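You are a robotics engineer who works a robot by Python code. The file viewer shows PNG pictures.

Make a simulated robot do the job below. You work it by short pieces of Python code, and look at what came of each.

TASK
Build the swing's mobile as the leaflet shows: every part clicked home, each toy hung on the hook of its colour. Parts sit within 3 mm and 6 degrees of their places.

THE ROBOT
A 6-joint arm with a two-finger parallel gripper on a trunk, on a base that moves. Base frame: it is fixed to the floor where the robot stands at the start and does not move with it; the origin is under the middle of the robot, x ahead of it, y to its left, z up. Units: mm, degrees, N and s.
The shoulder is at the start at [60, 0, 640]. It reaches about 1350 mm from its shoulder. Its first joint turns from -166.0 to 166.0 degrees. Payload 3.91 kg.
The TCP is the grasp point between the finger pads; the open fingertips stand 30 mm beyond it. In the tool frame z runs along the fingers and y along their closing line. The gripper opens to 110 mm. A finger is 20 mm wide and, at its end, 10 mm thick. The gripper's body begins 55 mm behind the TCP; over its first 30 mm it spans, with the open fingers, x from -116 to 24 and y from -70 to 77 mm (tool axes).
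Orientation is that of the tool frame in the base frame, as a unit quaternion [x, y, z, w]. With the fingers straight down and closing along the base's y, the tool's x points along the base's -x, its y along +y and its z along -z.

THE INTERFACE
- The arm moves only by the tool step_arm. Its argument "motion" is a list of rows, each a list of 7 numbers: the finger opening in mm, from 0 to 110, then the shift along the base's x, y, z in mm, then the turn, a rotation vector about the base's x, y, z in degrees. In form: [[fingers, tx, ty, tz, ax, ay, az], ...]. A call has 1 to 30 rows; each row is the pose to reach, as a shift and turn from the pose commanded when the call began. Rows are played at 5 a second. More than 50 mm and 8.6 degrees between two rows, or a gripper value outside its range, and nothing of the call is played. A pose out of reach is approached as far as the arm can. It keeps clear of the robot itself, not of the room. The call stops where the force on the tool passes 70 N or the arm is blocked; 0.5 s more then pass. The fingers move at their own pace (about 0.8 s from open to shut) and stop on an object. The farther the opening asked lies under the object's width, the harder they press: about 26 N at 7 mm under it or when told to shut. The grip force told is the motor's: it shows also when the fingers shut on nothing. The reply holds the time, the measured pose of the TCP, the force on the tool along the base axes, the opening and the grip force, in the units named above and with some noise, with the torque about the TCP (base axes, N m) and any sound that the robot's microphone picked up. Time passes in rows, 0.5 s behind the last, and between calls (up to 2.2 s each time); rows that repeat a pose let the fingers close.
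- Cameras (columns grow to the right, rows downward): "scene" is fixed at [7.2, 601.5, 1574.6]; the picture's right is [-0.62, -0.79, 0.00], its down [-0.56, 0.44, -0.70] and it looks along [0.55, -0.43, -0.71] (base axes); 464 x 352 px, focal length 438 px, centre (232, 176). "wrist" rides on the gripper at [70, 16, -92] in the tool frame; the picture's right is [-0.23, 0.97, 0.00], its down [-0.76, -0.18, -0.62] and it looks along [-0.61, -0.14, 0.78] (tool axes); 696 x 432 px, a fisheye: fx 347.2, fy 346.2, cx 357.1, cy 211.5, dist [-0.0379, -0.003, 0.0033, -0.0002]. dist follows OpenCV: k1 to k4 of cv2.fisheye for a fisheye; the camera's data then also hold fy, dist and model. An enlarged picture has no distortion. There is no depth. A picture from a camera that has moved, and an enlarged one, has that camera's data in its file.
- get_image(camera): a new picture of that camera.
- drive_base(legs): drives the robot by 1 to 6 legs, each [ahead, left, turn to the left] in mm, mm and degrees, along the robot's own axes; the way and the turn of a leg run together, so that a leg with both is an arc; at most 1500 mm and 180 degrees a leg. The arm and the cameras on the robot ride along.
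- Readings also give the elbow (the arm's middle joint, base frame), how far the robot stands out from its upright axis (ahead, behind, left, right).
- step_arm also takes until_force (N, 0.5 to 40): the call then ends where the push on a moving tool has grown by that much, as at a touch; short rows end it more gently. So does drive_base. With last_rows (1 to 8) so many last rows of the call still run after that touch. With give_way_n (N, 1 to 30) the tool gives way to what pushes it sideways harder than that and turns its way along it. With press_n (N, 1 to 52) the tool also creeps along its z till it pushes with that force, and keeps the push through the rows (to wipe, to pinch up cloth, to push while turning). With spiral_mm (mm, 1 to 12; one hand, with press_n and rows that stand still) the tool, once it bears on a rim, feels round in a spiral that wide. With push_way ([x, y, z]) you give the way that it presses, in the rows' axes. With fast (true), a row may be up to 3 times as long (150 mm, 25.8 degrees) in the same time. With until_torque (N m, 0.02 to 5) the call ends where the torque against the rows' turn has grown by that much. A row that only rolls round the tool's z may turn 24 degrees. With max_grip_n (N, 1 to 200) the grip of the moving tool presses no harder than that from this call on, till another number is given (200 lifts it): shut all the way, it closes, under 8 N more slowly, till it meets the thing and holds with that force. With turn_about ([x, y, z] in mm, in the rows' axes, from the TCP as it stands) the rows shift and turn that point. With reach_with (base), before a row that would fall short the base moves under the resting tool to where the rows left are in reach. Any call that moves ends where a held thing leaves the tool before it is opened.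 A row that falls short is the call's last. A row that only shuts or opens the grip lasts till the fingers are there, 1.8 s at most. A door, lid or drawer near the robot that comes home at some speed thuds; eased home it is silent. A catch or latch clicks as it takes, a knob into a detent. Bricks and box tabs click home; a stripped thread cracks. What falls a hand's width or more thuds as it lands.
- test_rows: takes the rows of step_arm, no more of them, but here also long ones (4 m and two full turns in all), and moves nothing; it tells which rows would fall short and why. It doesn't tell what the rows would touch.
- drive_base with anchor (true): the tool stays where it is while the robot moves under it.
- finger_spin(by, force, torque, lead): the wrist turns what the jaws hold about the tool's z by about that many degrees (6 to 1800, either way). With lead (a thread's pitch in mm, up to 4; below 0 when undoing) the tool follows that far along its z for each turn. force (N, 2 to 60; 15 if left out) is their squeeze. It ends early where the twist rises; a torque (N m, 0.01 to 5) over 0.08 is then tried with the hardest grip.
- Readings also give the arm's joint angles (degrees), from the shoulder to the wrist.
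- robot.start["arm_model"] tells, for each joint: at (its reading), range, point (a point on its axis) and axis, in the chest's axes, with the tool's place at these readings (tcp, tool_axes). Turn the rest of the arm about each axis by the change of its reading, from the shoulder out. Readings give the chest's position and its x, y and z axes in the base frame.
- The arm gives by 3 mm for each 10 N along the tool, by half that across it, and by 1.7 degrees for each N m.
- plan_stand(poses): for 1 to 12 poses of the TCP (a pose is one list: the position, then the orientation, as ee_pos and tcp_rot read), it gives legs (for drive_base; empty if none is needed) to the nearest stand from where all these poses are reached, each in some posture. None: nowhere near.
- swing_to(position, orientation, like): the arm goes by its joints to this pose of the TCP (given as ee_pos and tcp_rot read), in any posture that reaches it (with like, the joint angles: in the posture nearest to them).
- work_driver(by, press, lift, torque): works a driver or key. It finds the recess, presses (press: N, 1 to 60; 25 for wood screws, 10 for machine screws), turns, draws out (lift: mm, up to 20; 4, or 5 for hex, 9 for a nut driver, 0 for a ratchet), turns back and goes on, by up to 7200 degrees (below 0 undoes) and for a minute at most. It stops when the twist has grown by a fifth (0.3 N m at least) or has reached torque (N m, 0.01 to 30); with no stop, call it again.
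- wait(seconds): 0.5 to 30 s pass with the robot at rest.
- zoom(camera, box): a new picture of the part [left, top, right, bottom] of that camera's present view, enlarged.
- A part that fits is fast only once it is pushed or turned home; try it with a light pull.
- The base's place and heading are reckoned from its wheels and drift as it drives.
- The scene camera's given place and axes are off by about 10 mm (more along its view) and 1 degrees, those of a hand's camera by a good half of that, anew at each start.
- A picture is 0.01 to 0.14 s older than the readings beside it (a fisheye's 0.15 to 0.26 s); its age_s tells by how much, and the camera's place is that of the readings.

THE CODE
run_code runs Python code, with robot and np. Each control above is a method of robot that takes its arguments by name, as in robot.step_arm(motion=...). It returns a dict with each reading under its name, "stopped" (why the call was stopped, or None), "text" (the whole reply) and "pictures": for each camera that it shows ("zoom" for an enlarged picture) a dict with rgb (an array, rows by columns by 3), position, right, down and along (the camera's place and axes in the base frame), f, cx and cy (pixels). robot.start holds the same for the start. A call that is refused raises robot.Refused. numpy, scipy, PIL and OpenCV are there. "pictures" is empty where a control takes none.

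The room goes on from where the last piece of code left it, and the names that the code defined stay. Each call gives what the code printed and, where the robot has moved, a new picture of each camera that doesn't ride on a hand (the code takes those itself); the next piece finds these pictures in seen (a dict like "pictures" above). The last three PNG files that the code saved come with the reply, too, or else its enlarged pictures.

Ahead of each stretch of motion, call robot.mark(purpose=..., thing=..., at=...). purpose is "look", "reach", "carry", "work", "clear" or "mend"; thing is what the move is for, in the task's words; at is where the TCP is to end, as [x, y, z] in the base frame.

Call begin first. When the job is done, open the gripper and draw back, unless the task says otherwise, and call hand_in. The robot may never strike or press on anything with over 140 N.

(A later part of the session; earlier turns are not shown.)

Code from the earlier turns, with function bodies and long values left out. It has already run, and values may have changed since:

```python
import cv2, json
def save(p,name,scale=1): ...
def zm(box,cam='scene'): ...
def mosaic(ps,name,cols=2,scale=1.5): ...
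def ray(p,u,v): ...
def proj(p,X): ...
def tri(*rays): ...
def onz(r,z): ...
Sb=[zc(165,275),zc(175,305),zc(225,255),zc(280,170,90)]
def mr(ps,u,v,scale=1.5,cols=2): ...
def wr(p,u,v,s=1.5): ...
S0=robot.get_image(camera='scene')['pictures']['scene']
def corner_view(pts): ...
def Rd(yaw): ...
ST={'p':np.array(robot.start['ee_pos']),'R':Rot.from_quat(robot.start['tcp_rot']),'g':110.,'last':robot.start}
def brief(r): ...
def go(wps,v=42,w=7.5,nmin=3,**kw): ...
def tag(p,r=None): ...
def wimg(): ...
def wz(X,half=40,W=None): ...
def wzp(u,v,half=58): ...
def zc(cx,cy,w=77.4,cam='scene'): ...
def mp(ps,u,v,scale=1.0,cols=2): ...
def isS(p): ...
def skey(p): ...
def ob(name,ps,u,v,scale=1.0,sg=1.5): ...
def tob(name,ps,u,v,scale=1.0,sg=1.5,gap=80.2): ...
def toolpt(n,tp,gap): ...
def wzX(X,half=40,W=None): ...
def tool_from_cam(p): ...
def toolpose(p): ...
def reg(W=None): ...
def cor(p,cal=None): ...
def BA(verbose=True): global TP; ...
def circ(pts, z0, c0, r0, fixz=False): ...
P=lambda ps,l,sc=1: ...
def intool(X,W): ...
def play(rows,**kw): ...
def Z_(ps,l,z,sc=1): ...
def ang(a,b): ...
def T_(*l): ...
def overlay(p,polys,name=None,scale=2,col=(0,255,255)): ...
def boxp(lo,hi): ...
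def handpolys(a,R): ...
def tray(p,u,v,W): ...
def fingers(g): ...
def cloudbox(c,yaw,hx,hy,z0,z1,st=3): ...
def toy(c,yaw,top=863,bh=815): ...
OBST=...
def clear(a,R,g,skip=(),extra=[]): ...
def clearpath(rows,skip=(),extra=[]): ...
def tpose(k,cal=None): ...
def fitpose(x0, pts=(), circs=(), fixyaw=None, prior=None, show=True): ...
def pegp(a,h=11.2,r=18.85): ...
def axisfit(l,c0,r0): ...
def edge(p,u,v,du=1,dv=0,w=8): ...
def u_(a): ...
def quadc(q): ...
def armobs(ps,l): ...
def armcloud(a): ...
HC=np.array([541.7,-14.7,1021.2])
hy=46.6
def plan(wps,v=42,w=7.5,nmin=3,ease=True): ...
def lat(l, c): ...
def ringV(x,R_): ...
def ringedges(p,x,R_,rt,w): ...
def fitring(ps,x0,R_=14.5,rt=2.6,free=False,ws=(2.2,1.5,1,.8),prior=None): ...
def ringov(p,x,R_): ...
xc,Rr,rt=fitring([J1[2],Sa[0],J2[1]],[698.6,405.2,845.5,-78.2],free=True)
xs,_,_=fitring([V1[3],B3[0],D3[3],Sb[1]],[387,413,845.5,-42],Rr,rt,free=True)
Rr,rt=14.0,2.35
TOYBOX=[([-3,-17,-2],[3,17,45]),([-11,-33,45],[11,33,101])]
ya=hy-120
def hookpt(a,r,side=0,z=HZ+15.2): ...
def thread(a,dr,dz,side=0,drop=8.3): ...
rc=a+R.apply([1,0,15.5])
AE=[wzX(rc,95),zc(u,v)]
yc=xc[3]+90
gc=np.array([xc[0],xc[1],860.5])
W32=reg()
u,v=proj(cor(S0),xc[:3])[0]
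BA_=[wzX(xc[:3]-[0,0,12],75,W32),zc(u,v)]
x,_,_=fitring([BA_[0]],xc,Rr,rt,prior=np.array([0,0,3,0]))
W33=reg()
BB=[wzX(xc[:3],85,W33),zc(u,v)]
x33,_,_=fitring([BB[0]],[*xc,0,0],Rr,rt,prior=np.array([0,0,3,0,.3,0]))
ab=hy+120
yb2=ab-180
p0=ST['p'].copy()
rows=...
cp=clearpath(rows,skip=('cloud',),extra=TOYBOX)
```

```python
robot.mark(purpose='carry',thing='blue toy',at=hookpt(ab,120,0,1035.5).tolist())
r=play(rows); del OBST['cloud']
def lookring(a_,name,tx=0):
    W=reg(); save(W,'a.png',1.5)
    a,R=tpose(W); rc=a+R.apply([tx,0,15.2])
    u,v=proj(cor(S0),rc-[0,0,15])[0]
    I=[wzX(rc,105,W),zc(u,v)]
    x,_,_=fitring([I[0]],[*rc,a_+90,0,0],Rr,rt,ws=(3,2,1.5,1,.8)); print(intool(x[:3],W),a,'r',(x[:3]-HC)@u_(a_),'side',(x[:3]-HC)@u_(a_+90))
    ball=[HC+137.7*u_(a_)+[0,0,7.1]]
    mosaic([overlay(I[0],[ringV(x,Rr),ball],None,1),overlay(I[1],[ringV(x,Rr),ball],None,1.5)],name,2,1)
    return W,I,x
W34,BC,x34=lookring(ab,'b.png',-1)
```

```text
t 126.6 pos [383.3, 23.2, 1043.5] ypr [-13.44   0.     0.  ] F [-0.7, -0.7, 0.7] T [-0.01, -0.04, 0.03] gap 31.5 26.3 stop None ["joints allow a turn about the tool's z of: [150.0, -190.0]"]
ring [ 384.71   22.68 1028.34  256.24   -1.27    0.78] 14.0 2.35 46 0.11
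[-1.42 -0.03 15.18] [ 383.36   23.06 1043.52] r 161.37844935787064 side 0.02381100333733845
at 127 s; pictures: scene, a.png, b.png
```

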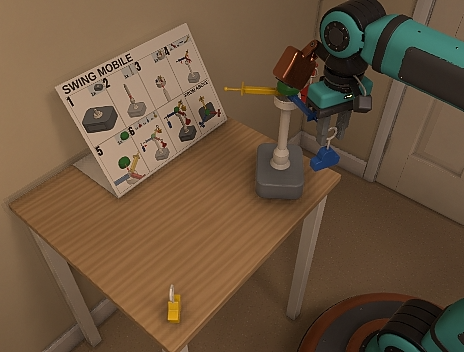

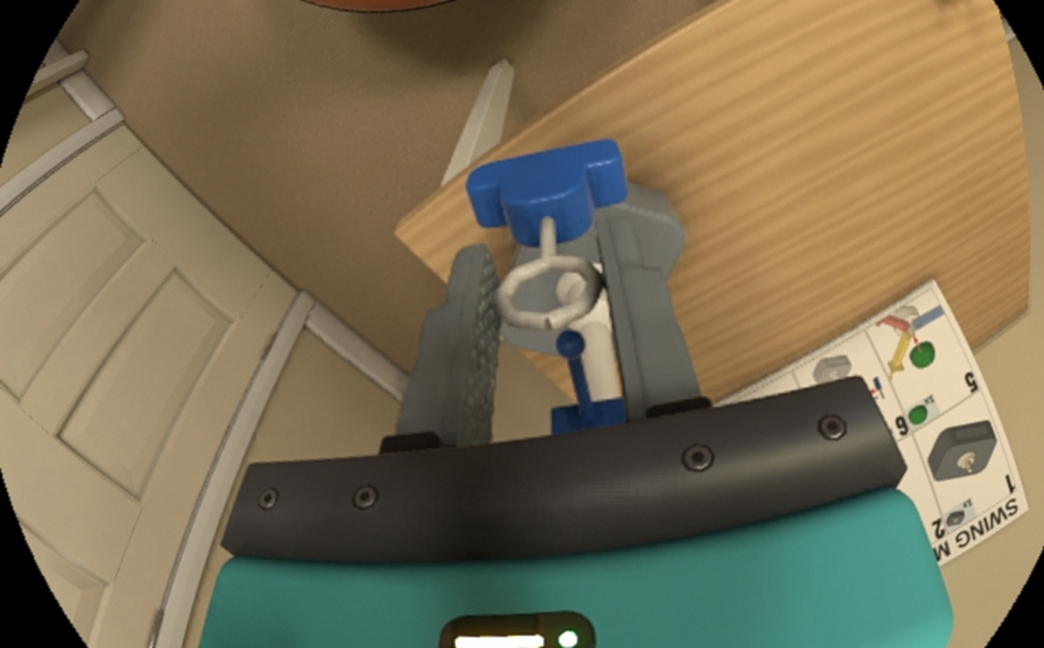

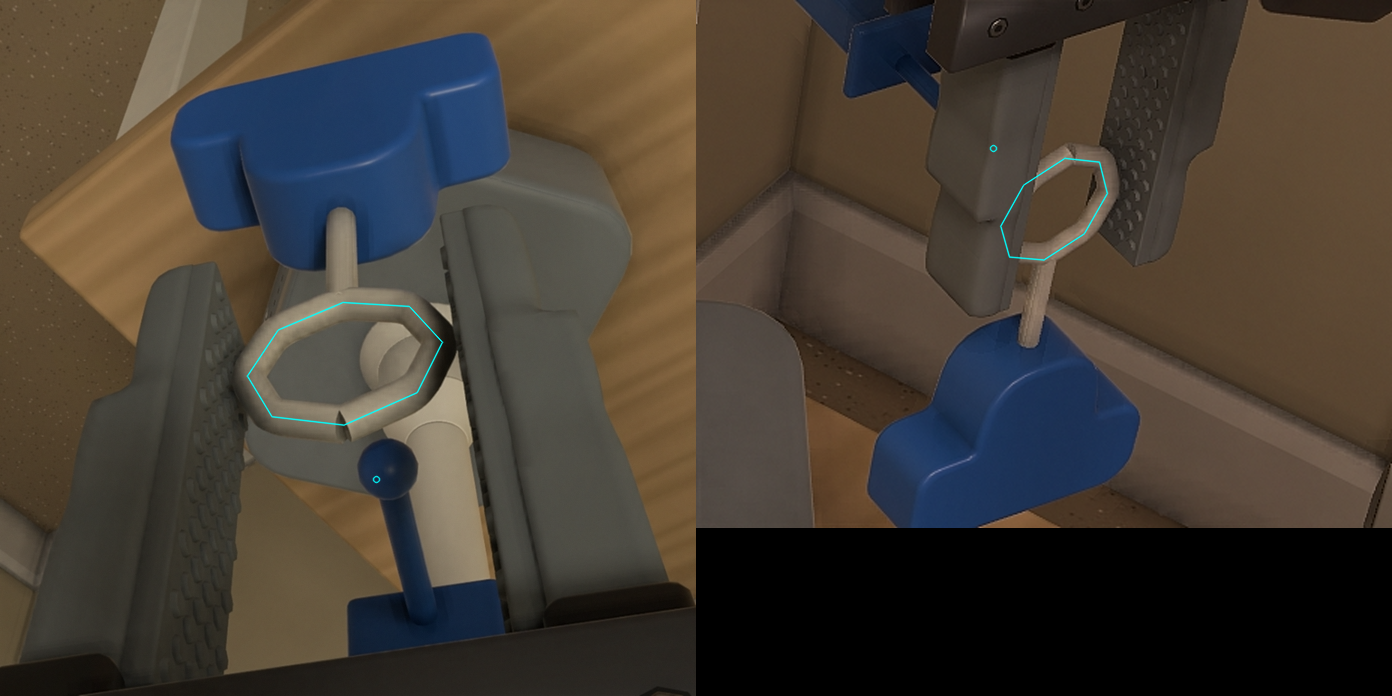

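```python
b=Z_(BC[0],[(387,469)],1027.5)[0]; print(b,(b-x34[:3])@u_(ab),(b-x34[:3])@u_(ab+90))
sd=float((b-x34[:3])@u_(ab+90)); dr=float(-(b-x34[:3])@u_(ab))+18.3
robot.mark(purpose='carry',thing='blue toy',at=(ST['p']-dr*u_(ab)+sd*u_(ab+90)+[0,0,-9.2]).tolist())
r=thread(ab,dr,-0.9,sd)
W35,BD,x35=lookring(ab,'b.png',-1)
```

```text
[ 407.07   19.31 1027.5 ] -22.531728657605633 -1.9031123291256196
t 129.1 pos [424.3, 15.8, 1034.1] ypr [-13.44   0.     0.  ] F [0.4, 0.4, -0.8] T [0.02, 0.02, 0.01] gap 31.5 26.0 stop None ["joints allow a turn about the tool's z of: [150.0, -180.0]"]
ring [ 423.34   16.08 1021.59  255.15   -0.37   -2.41] 14.0 2.35 42 0.14
[ 0.63  0.06 12.51] [ 424.01   15.88 1034.09] r 122.26868341839048 side -2.509536145448728
at 129 s; pictures: scene, a.png, b.png
```

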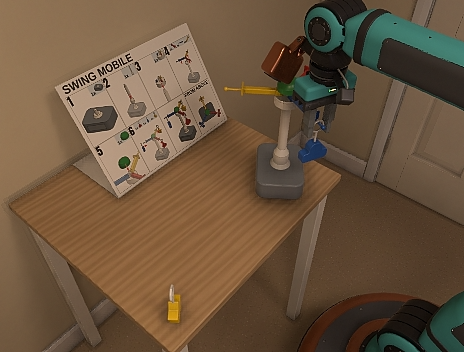

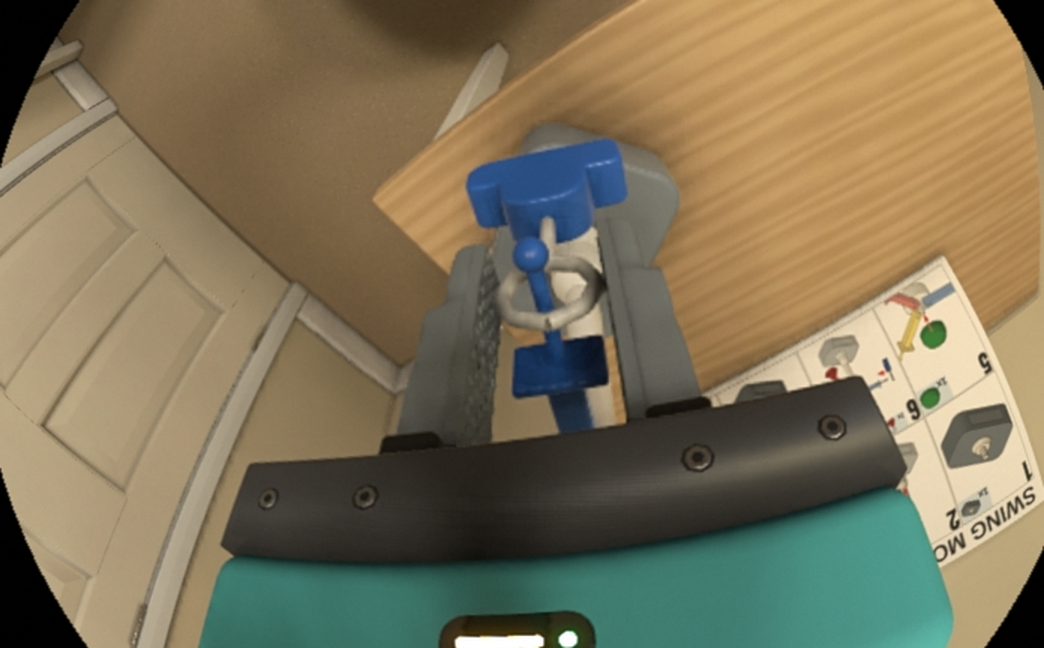

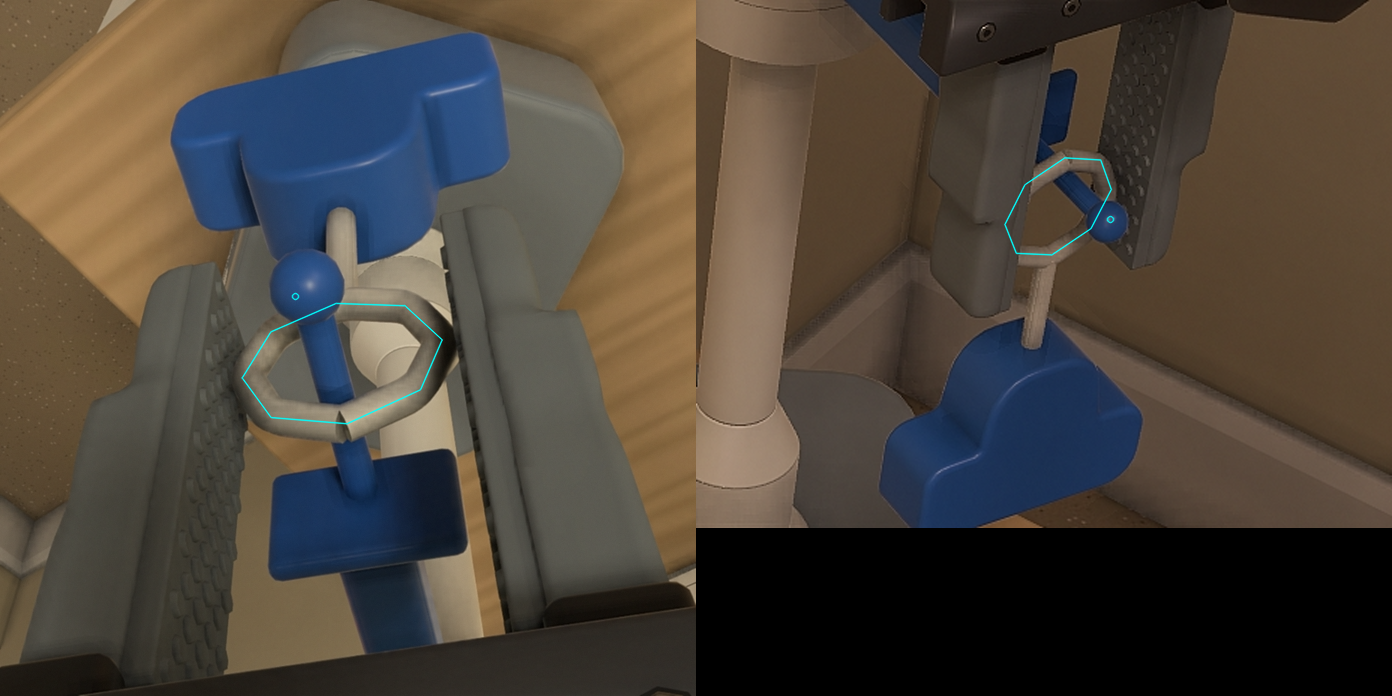

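```python
robot.mark(purpose='clear',thing='blue toy',at=[424,25,1090])
r=play([[38,0,0,0,0,0,0],[46,0,0,0,0,0,0],[52,0,0,0,0,0,0]])
a,R=tpose(W35); rc=a+R.apply([0,0,15]); u,v=proj(cor(S0),rc-[0,0,15])[0]; BE=[wzX(rc,105),zc(u,v)]
mosaic([BE[0],cv2.resize(BE[1]['rgb'],(696,528))],'c.png',2,1)
OBST['cloudh']=np.vstack([cloudbox(hookpt(ab,120),ab+90,32,11,933,985),cloudbox(hookpt(ab,120),ab+90,17,3,985,1037)])
p0=ST['p'].copy(); ys=xs[3]+90
gs=np.array([387.4,412.9,860.5])
rows=plan([(p0+[0,0,48],Rd(yb2),54),(p0+[-3,40,62],Rd(yb2+8),54),([402,250,1040],Rd(25),52),(gs+[2,-15,90],Rd(ys-3),52),(gs+[0,0,44],Rd(ys),52)],w=8.2)
cp=clearpath(rows); print(len(rows),cp,robot.test_rows(motion=rows.tolist())['text'])
robot.mark(purpose='reach',thing='yellow toy',at=gs.tolist())
if all(v[0]>13 or v[1]<=1 for v in cp.values()):
    r=play(rows)
    W36=reg(); save(W36,'a.png',1.5)
    u,v=proj(cor(S0),xs[:3])[0]
    CA=[wzX(xs[:3]-[0,0,12],75,W36),zc(u,v)]
    x,_,_=fitring([CA[0]],[*gs[:2],845.3,xs[3]],Rr,rt,prior=np.array([0,0,3,0])); print(intool(x[:3],W36),tpose(W36)[0])
    mosaic([overlay(CA[0],[ringV(x,Rr)],None,1),cv2.resize(CA[1]['rgb'],(696,528))],'b.png',2,1)
```

```text
t 130.2 pos [424.7, 15.7, 1034.1] ypr [-13.21  -0.03  -0.23] F [0.4, -0.6, 0.3] T [0.02, 0.03, -0.04] gap 51.5 0.0 stop None ['mean force: [0.06, 0.03, -0.03]', "joints allow a turn about the tool's z of: [150.0, -180.0]"]
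16 {'bluearm': (13.1, 0), 'capon': (27.0, 0), 'cloudh': (7.2, 0), 'star': (13.5, 15)} every row is in reach
t 134.5 pos [388.7, 412.0, 904.6] ypr [49.9  -0.1  -0.05] F [-0.6, 0.3, -0.3] T [-0.02, 0.02, 0.01] gap 52.7 0.1 stop None ["joints allow a turn about the tool's z of: [170.0, -170.0]"]
ring [388.14 412.71 845.3  -39.52] 14.0 2.35 44 0.08
[ 1.   -0.05 59.18] [388.58 413.53 904.48]
at 135 s; pictures: scene, c.png, a.png, b.png
```

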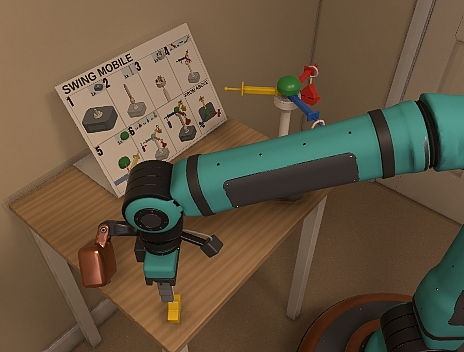

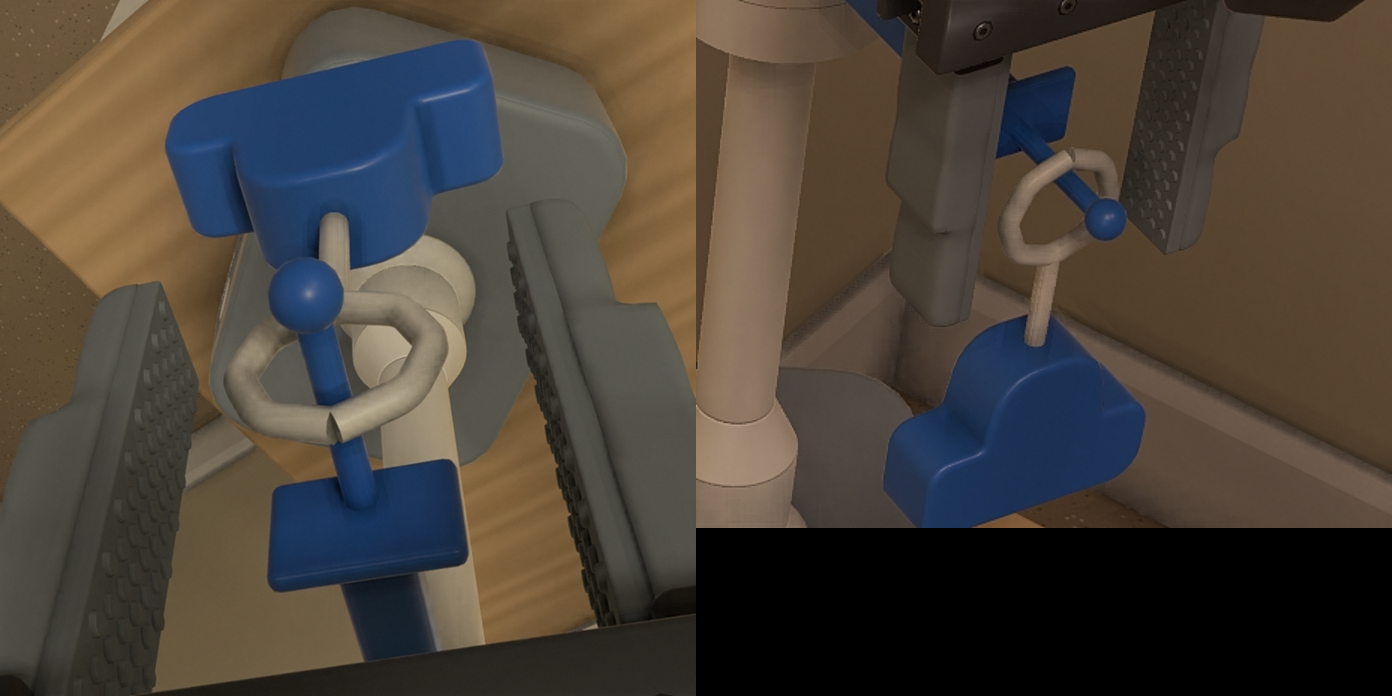

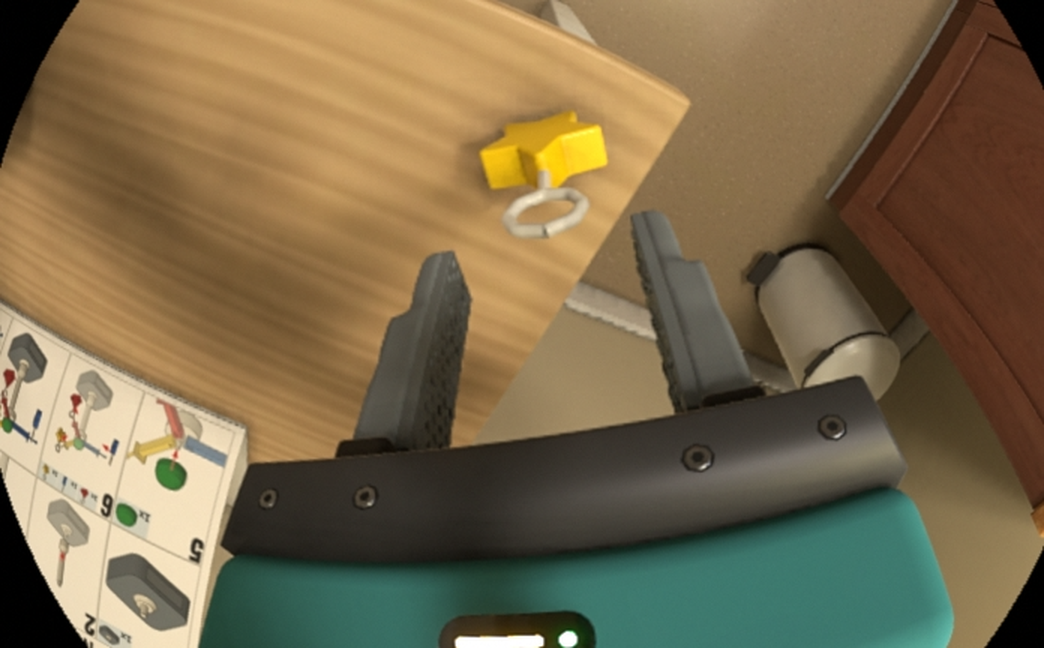

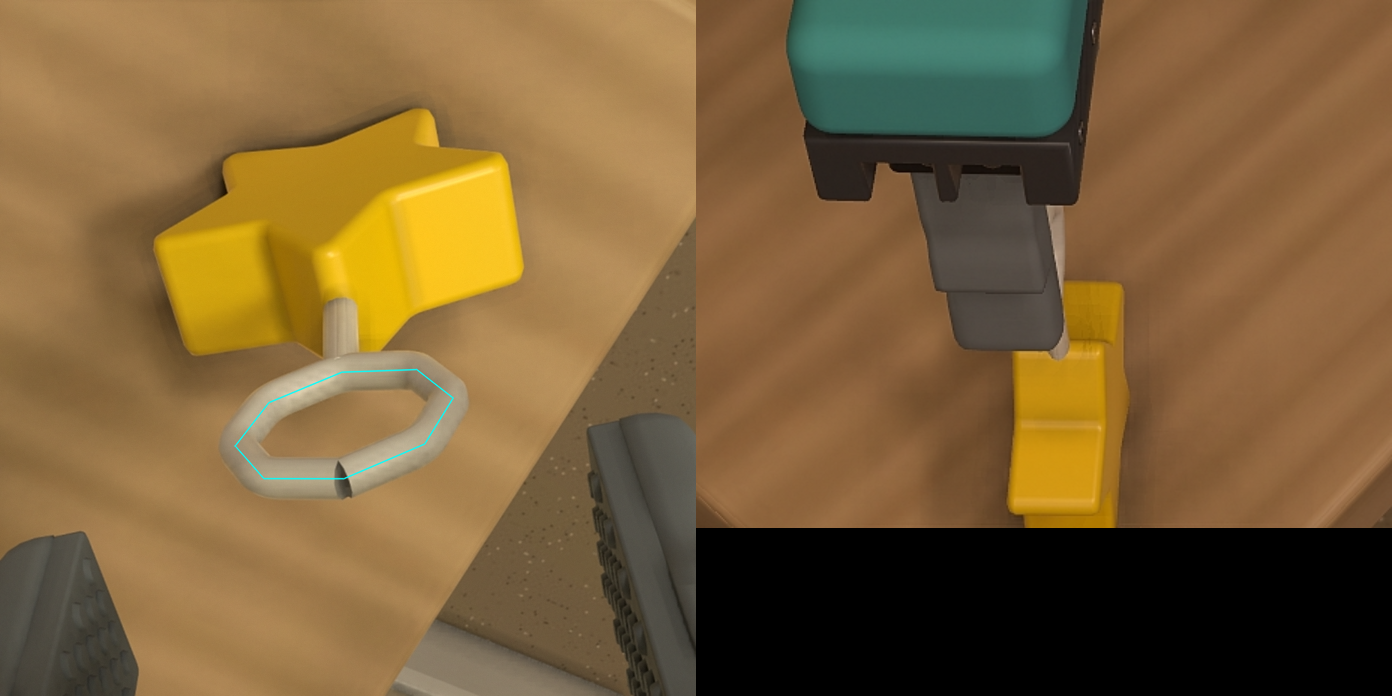

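```python
robot.mark(purpose='reach',thing='yellow toy',at=[387.5,412.6,860.5])
r=go([(ST['p']+[-0.2,-0.4,-44],Rd(50.4),42)],v=22)
r=play([[0,0,0,0,0,0,0]])
p0=ST['p'].copy()
rows=plan([(p0+[3,-3,50],Rd(50.4),0),([440,360,980],Rd(50),0),([550,222,1042],Rd(47.5),0),(hookpt(hy,164,60,1043.7),Rd(hy),0),(hookpt(hy,163,0,1043.7),Rd(hy),0)],v=38)
cp=clearpath(rows,skip=('star',),extra=TOYBOX); print(len(rows),cp,robot.test_rows(motion=rows.tolist())['text'])
if 30<r['finger_gap']<33.5 and all(v[0]>10 for v in cp.values()):
    robot.mark(purpose='carry',thing='yellow toy',at=hookpt(hy,120,0,1035.5).tolist())
    r=play(rows); del OBST['star']
    W37,CB,x37=lookring(hy,'b.png',0)
```

```text
t 135.8 pos [386.0, 412.7, 860.1] ypr [50.41  0.15 -0.05] F [1.2, -0.4, 0.1] T [-0.03, 0.03, -0.03] gap 42.8 0.0 stop None ["joints allow a turn about the tool's z of: [170.0, -170.0]"]
t 136.4 pos [386.5, 412.8, 859.8] ypr [50.41  0.26 -0.01] F [-0.6, 0.0, 1.1] T [0.04, 0.01, -0.01] gap 31.5 25.7 stop None ['mean force: [-0.1, 0.17, 0.32]', "joints allow a turn about the tool's z of: [170.0, -170.0]"]
16 {'yellowarm': (10.8, 14)} every row is in reach
t 140.1 pos [654.4, 104.1, 1043.2] ypr [46.41  0.    0.  ] F [-0.5, 0.5, 0.7] T [0.05, -0.02, -0.02] gap 31.5 26.0 stop None ["joints allow a turn about the tool's z of: [200.0, -130.0]"]
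ring [ 653.52  104.02 1029.15  136.49   -0.54    0.78] 14.0 2.35 48 0.1
[ 0.52  0.15 14.42] [ 653.98  104.31 1043.57] r 163.0893630545074 side 0.3222035153326908
at 140 s; pictures: scene, a.png, b.png
```

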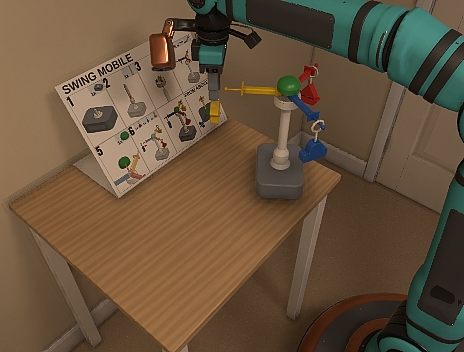

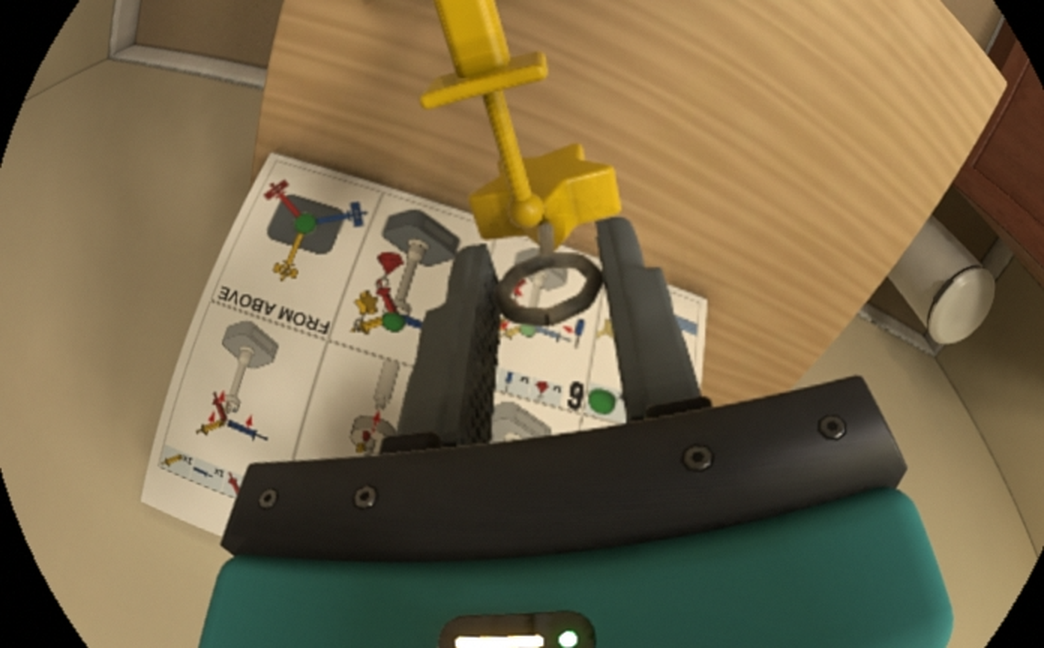

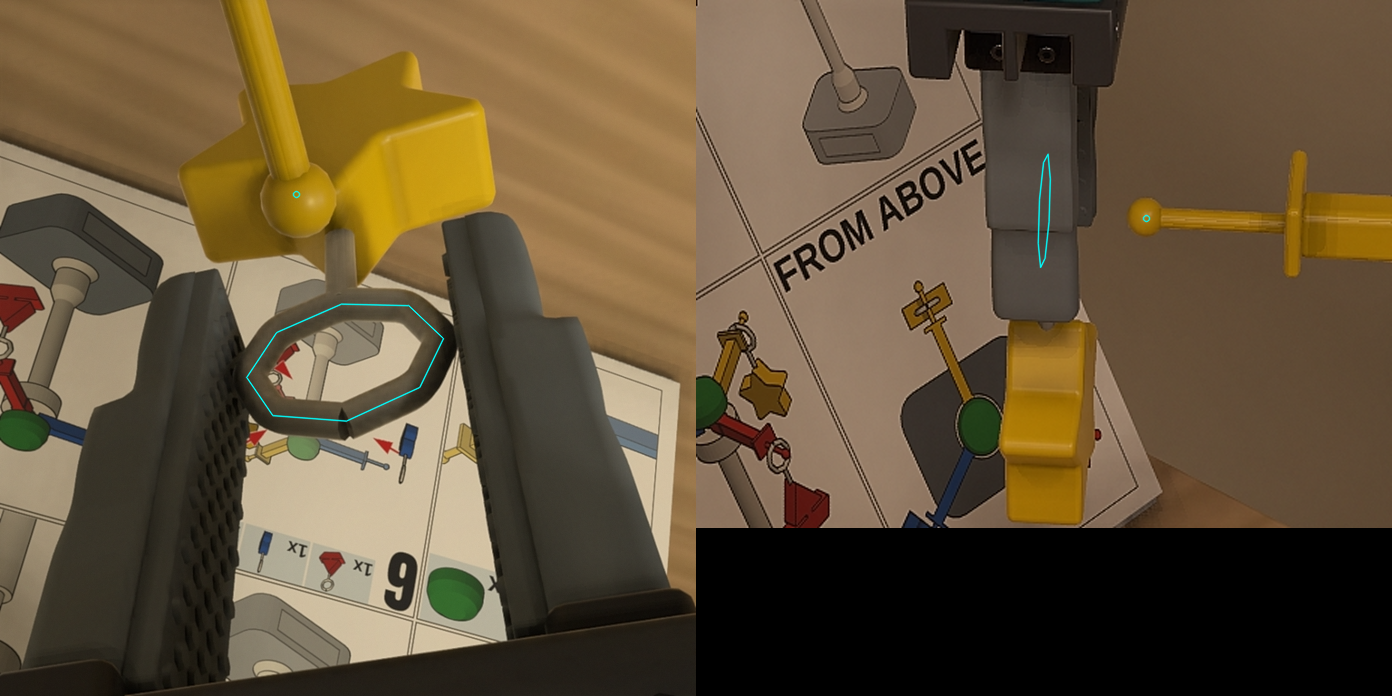

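```python
robot.mark(purpose='carry',thing='yellow toy',at=(ST['p']-43*u_(hy)+[0,0,-8.3]).tolist())
r=thread(hy,43,0,0)
W38=reg(); a,R=tpose(W38); rc=a+R.apply([0,0,15])
u,v=proj(cor(S0),rc-[0,0,15])[0]
CC=[wzX(rc,95,W38),zc(u,v)]
mosaic([CC[0],cv2.resize(CC[1]['rgb'],(696,528))],'b.png',2,1)
```

```text
t 142.6 pos [625.1, 71.4, 1034.3] ypr [46.31 -0.05  0.11] F [-0.4, -0.2, 0.6] T [0.03, 0.01, 0.01] gap 31.5 26.6 stop None ["joints allow a turn about the tool's z of: [210.0, -130.0]"]
at 143 s; pictures: scene, b.png
```

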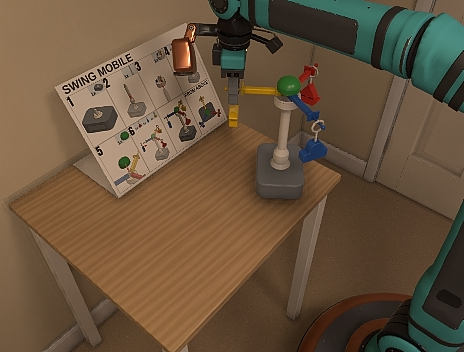

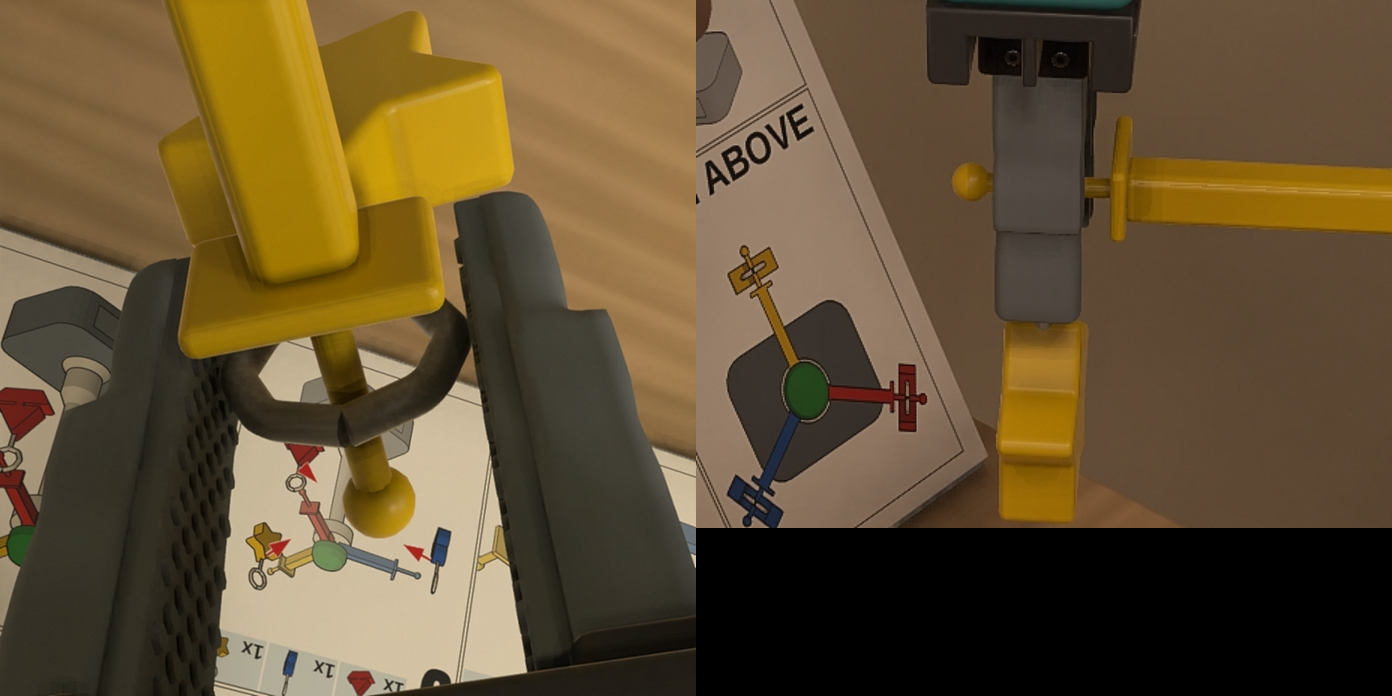

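```python
robot.mark(purpose='clear',thing='yellow toy',at=[560,45,1200])
r=play([[38,0,0,0,0,0,0],[46,0,0,0,0,0,0],[52,0,0,0,0,0,0]])
p0=ST['p'].copy()
rows=plan([(p0+[0,0,70],Rd(hy),70),([560,45,1200],Rd(hy),110)])
print(clearpath(rows),robot.test_rows(motion=rows.tolist())['text'])
r=play(rows)
W39=reg(); save(W39,'a.png',1.5)
F_=zc(280,128,200); save(F_,'b.png',2.5)
pts=[hookpt(hy,119,0,990),hookpt(ya,119,0,990),hookpt(ab,119,0,990),HC+[0,0,10]]
FF=[zc(*proj(cor(S0),q)[0]) for q in pts]; mosaic(FF,'c.png',2,1.5)
```

```text
t 144.2 pos [625.5, 71.8, 1033.8] ypr [46.41  0.26 -0.02] F [0.5, -0.5, -0.7] T [0.02, -0.04, -0.01] gap 51.5 0.1 stop None ['mean force: [0.13, 0.04, 0.38]', "joints allow a turn about the tool's z of: [210.0, -130.0]"]
{'yellowarm': (13.9, 0)} every row is in reach
t 146.9 pos [560.1, 46.4, 1200.0] ypr [46.31 -0.05  0.11] F [0.5, -0.3, 0.0] T [0.0, 0.01, -0.02] gap 108.7 0.1 stop None ["joints allow a turn about the tool's z of: [200.0, -110.0]"]
at 147 s; pictures: scene, a.png, b.png, c.png
```

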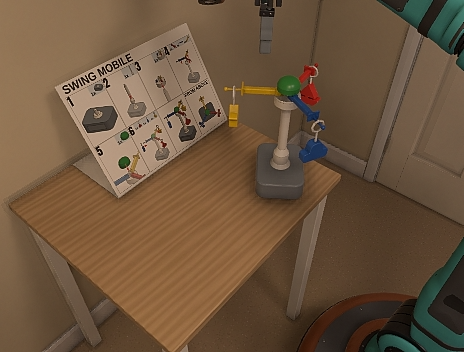

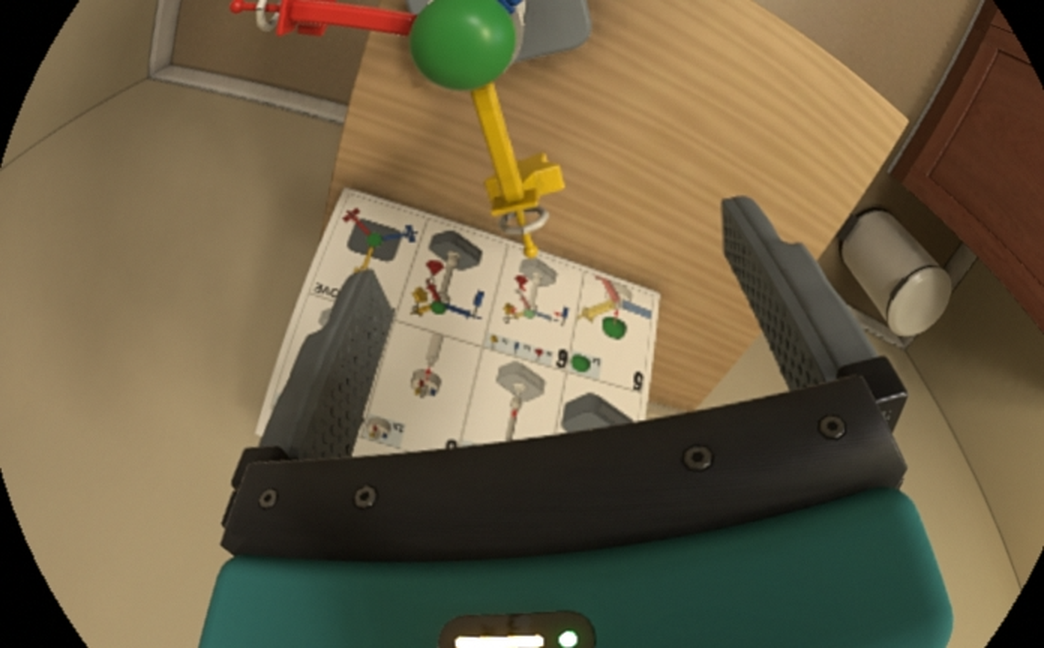

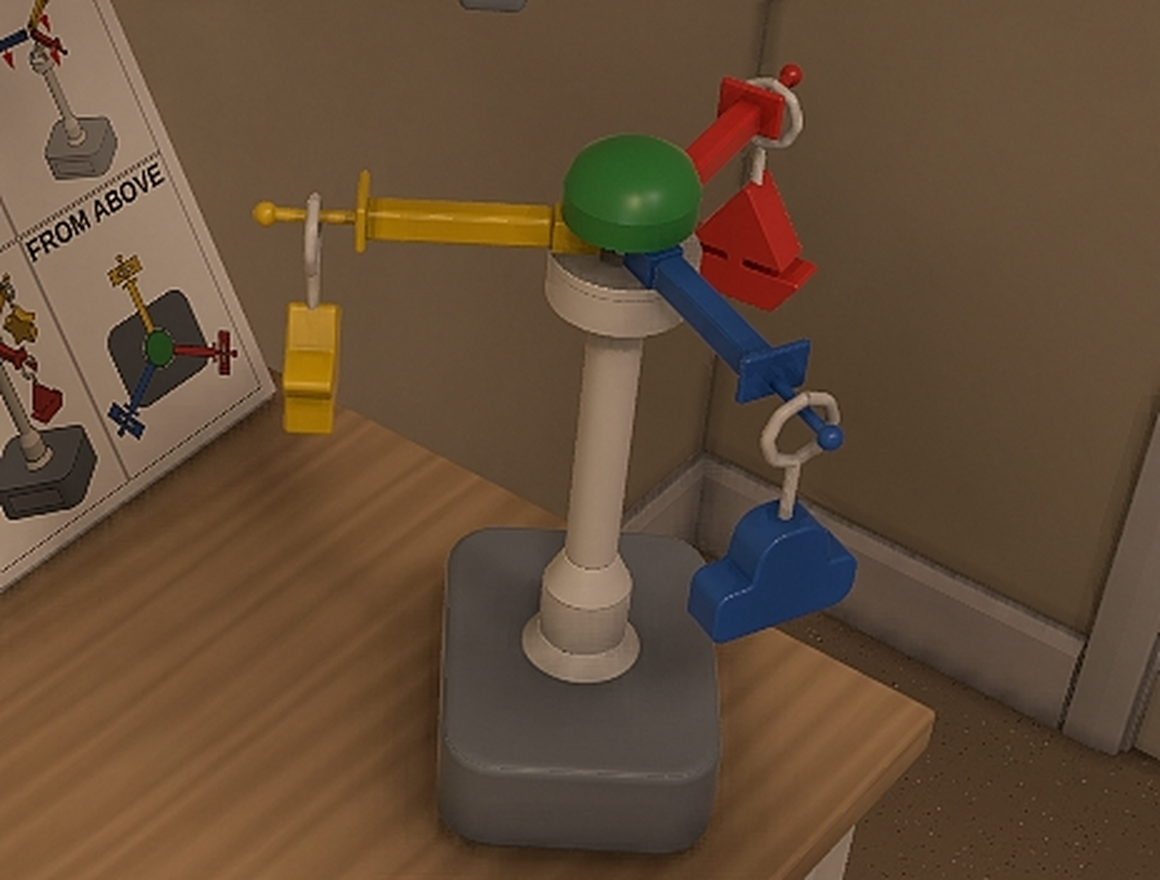

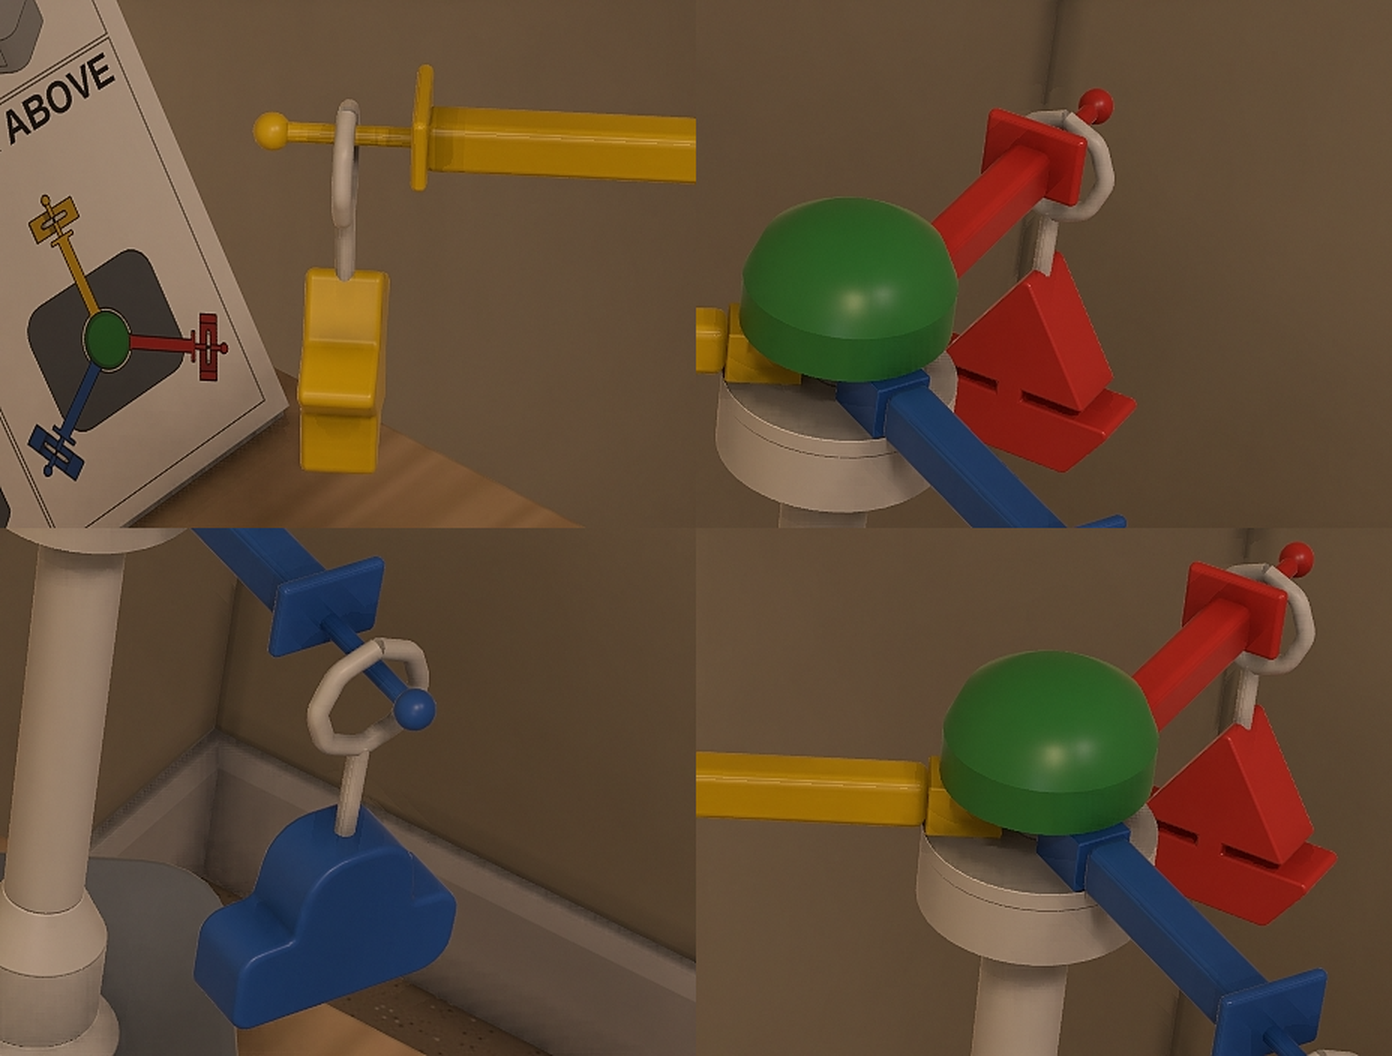

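```python
r=robot.wait(seconds=2); ST['last']=r
FG=[zc(*proj(cor(S0),q)[0]) for q in pts]; mosaic(FG,'c.png',2,1.0)
for n,a_,uv in [('yellow',hy,(270,131)),('red',ya,(1096,106)),('blue',ab,(414,709))]:
    b=Z_(FF,[uv],1028.3,1.5)[0]; print(n,'dir',round(ang(HC,b),1),'r',round(np.linalg.norm((b-HC)[:2]),1))
print('cap vs hub',lat([edge(*q,w=4) for q in P(FG,[(943,755),(1157,760)],1.5)],HC)[:2],lat([edge(*q,w=4) for q in P(FG,[(917,880),(1157,845)],1.5)],HC)[:2])
print('toy motion',[float(np.abs(a['rgb'].astype(float)-b['rgb']).mean().round(2)) for a,b in zip(FF,FG)])
B_=zc(280,170,90); g=lambda p:cv2.cvtColor(p['rgb'],cv2.COLOR_RGB2GRAY).astype(np.float32)[160:340,90:370].copy()
print('base shift px',cv2.phaseCorrelate(g(Sb[3]),g(B_)))
```

```text
yellow dir 46.6 r 138.7
red dir -73.2 r 138.6
blue dir 166.1 r 137.8
cap vs hub (np.float64(0.27917153051282284), np.float64(25.468045625866534)) (np.float64(0.08658733694741194), np.float64(29.087171060060378))
toy motion [0.8, 0.8, 0.8, 0.8]
base shift px ((-0.12072923547231085, 0.06808532061509709), 0.9218376732166903)
at 149 s; pictures: scene, c.png
```

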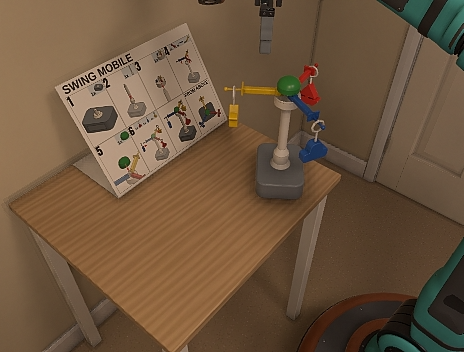

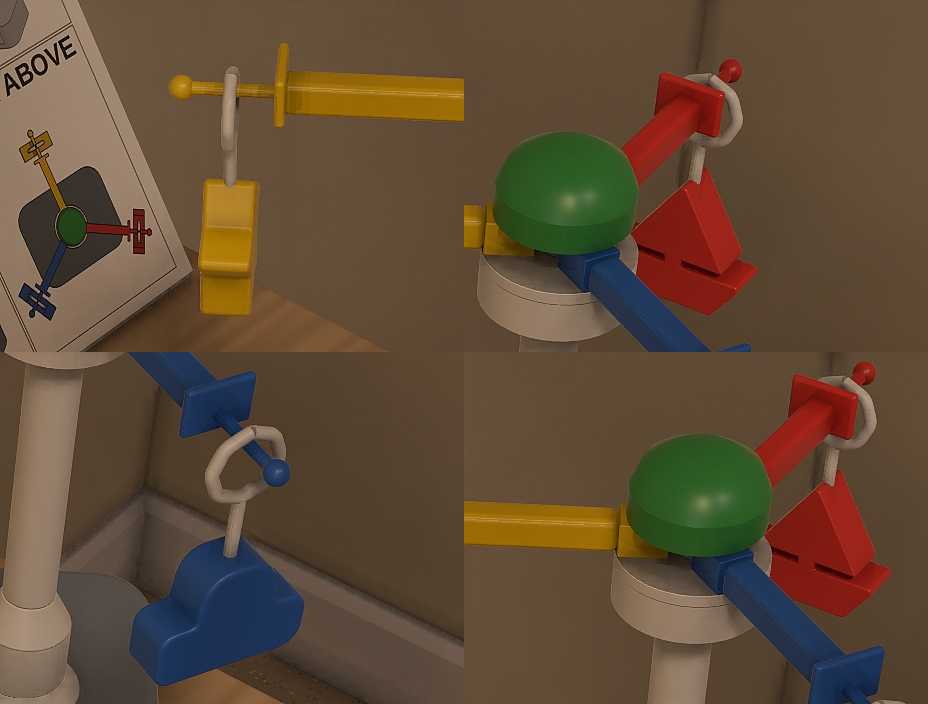

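Request:
hand_in()

```text
Handed in.
```

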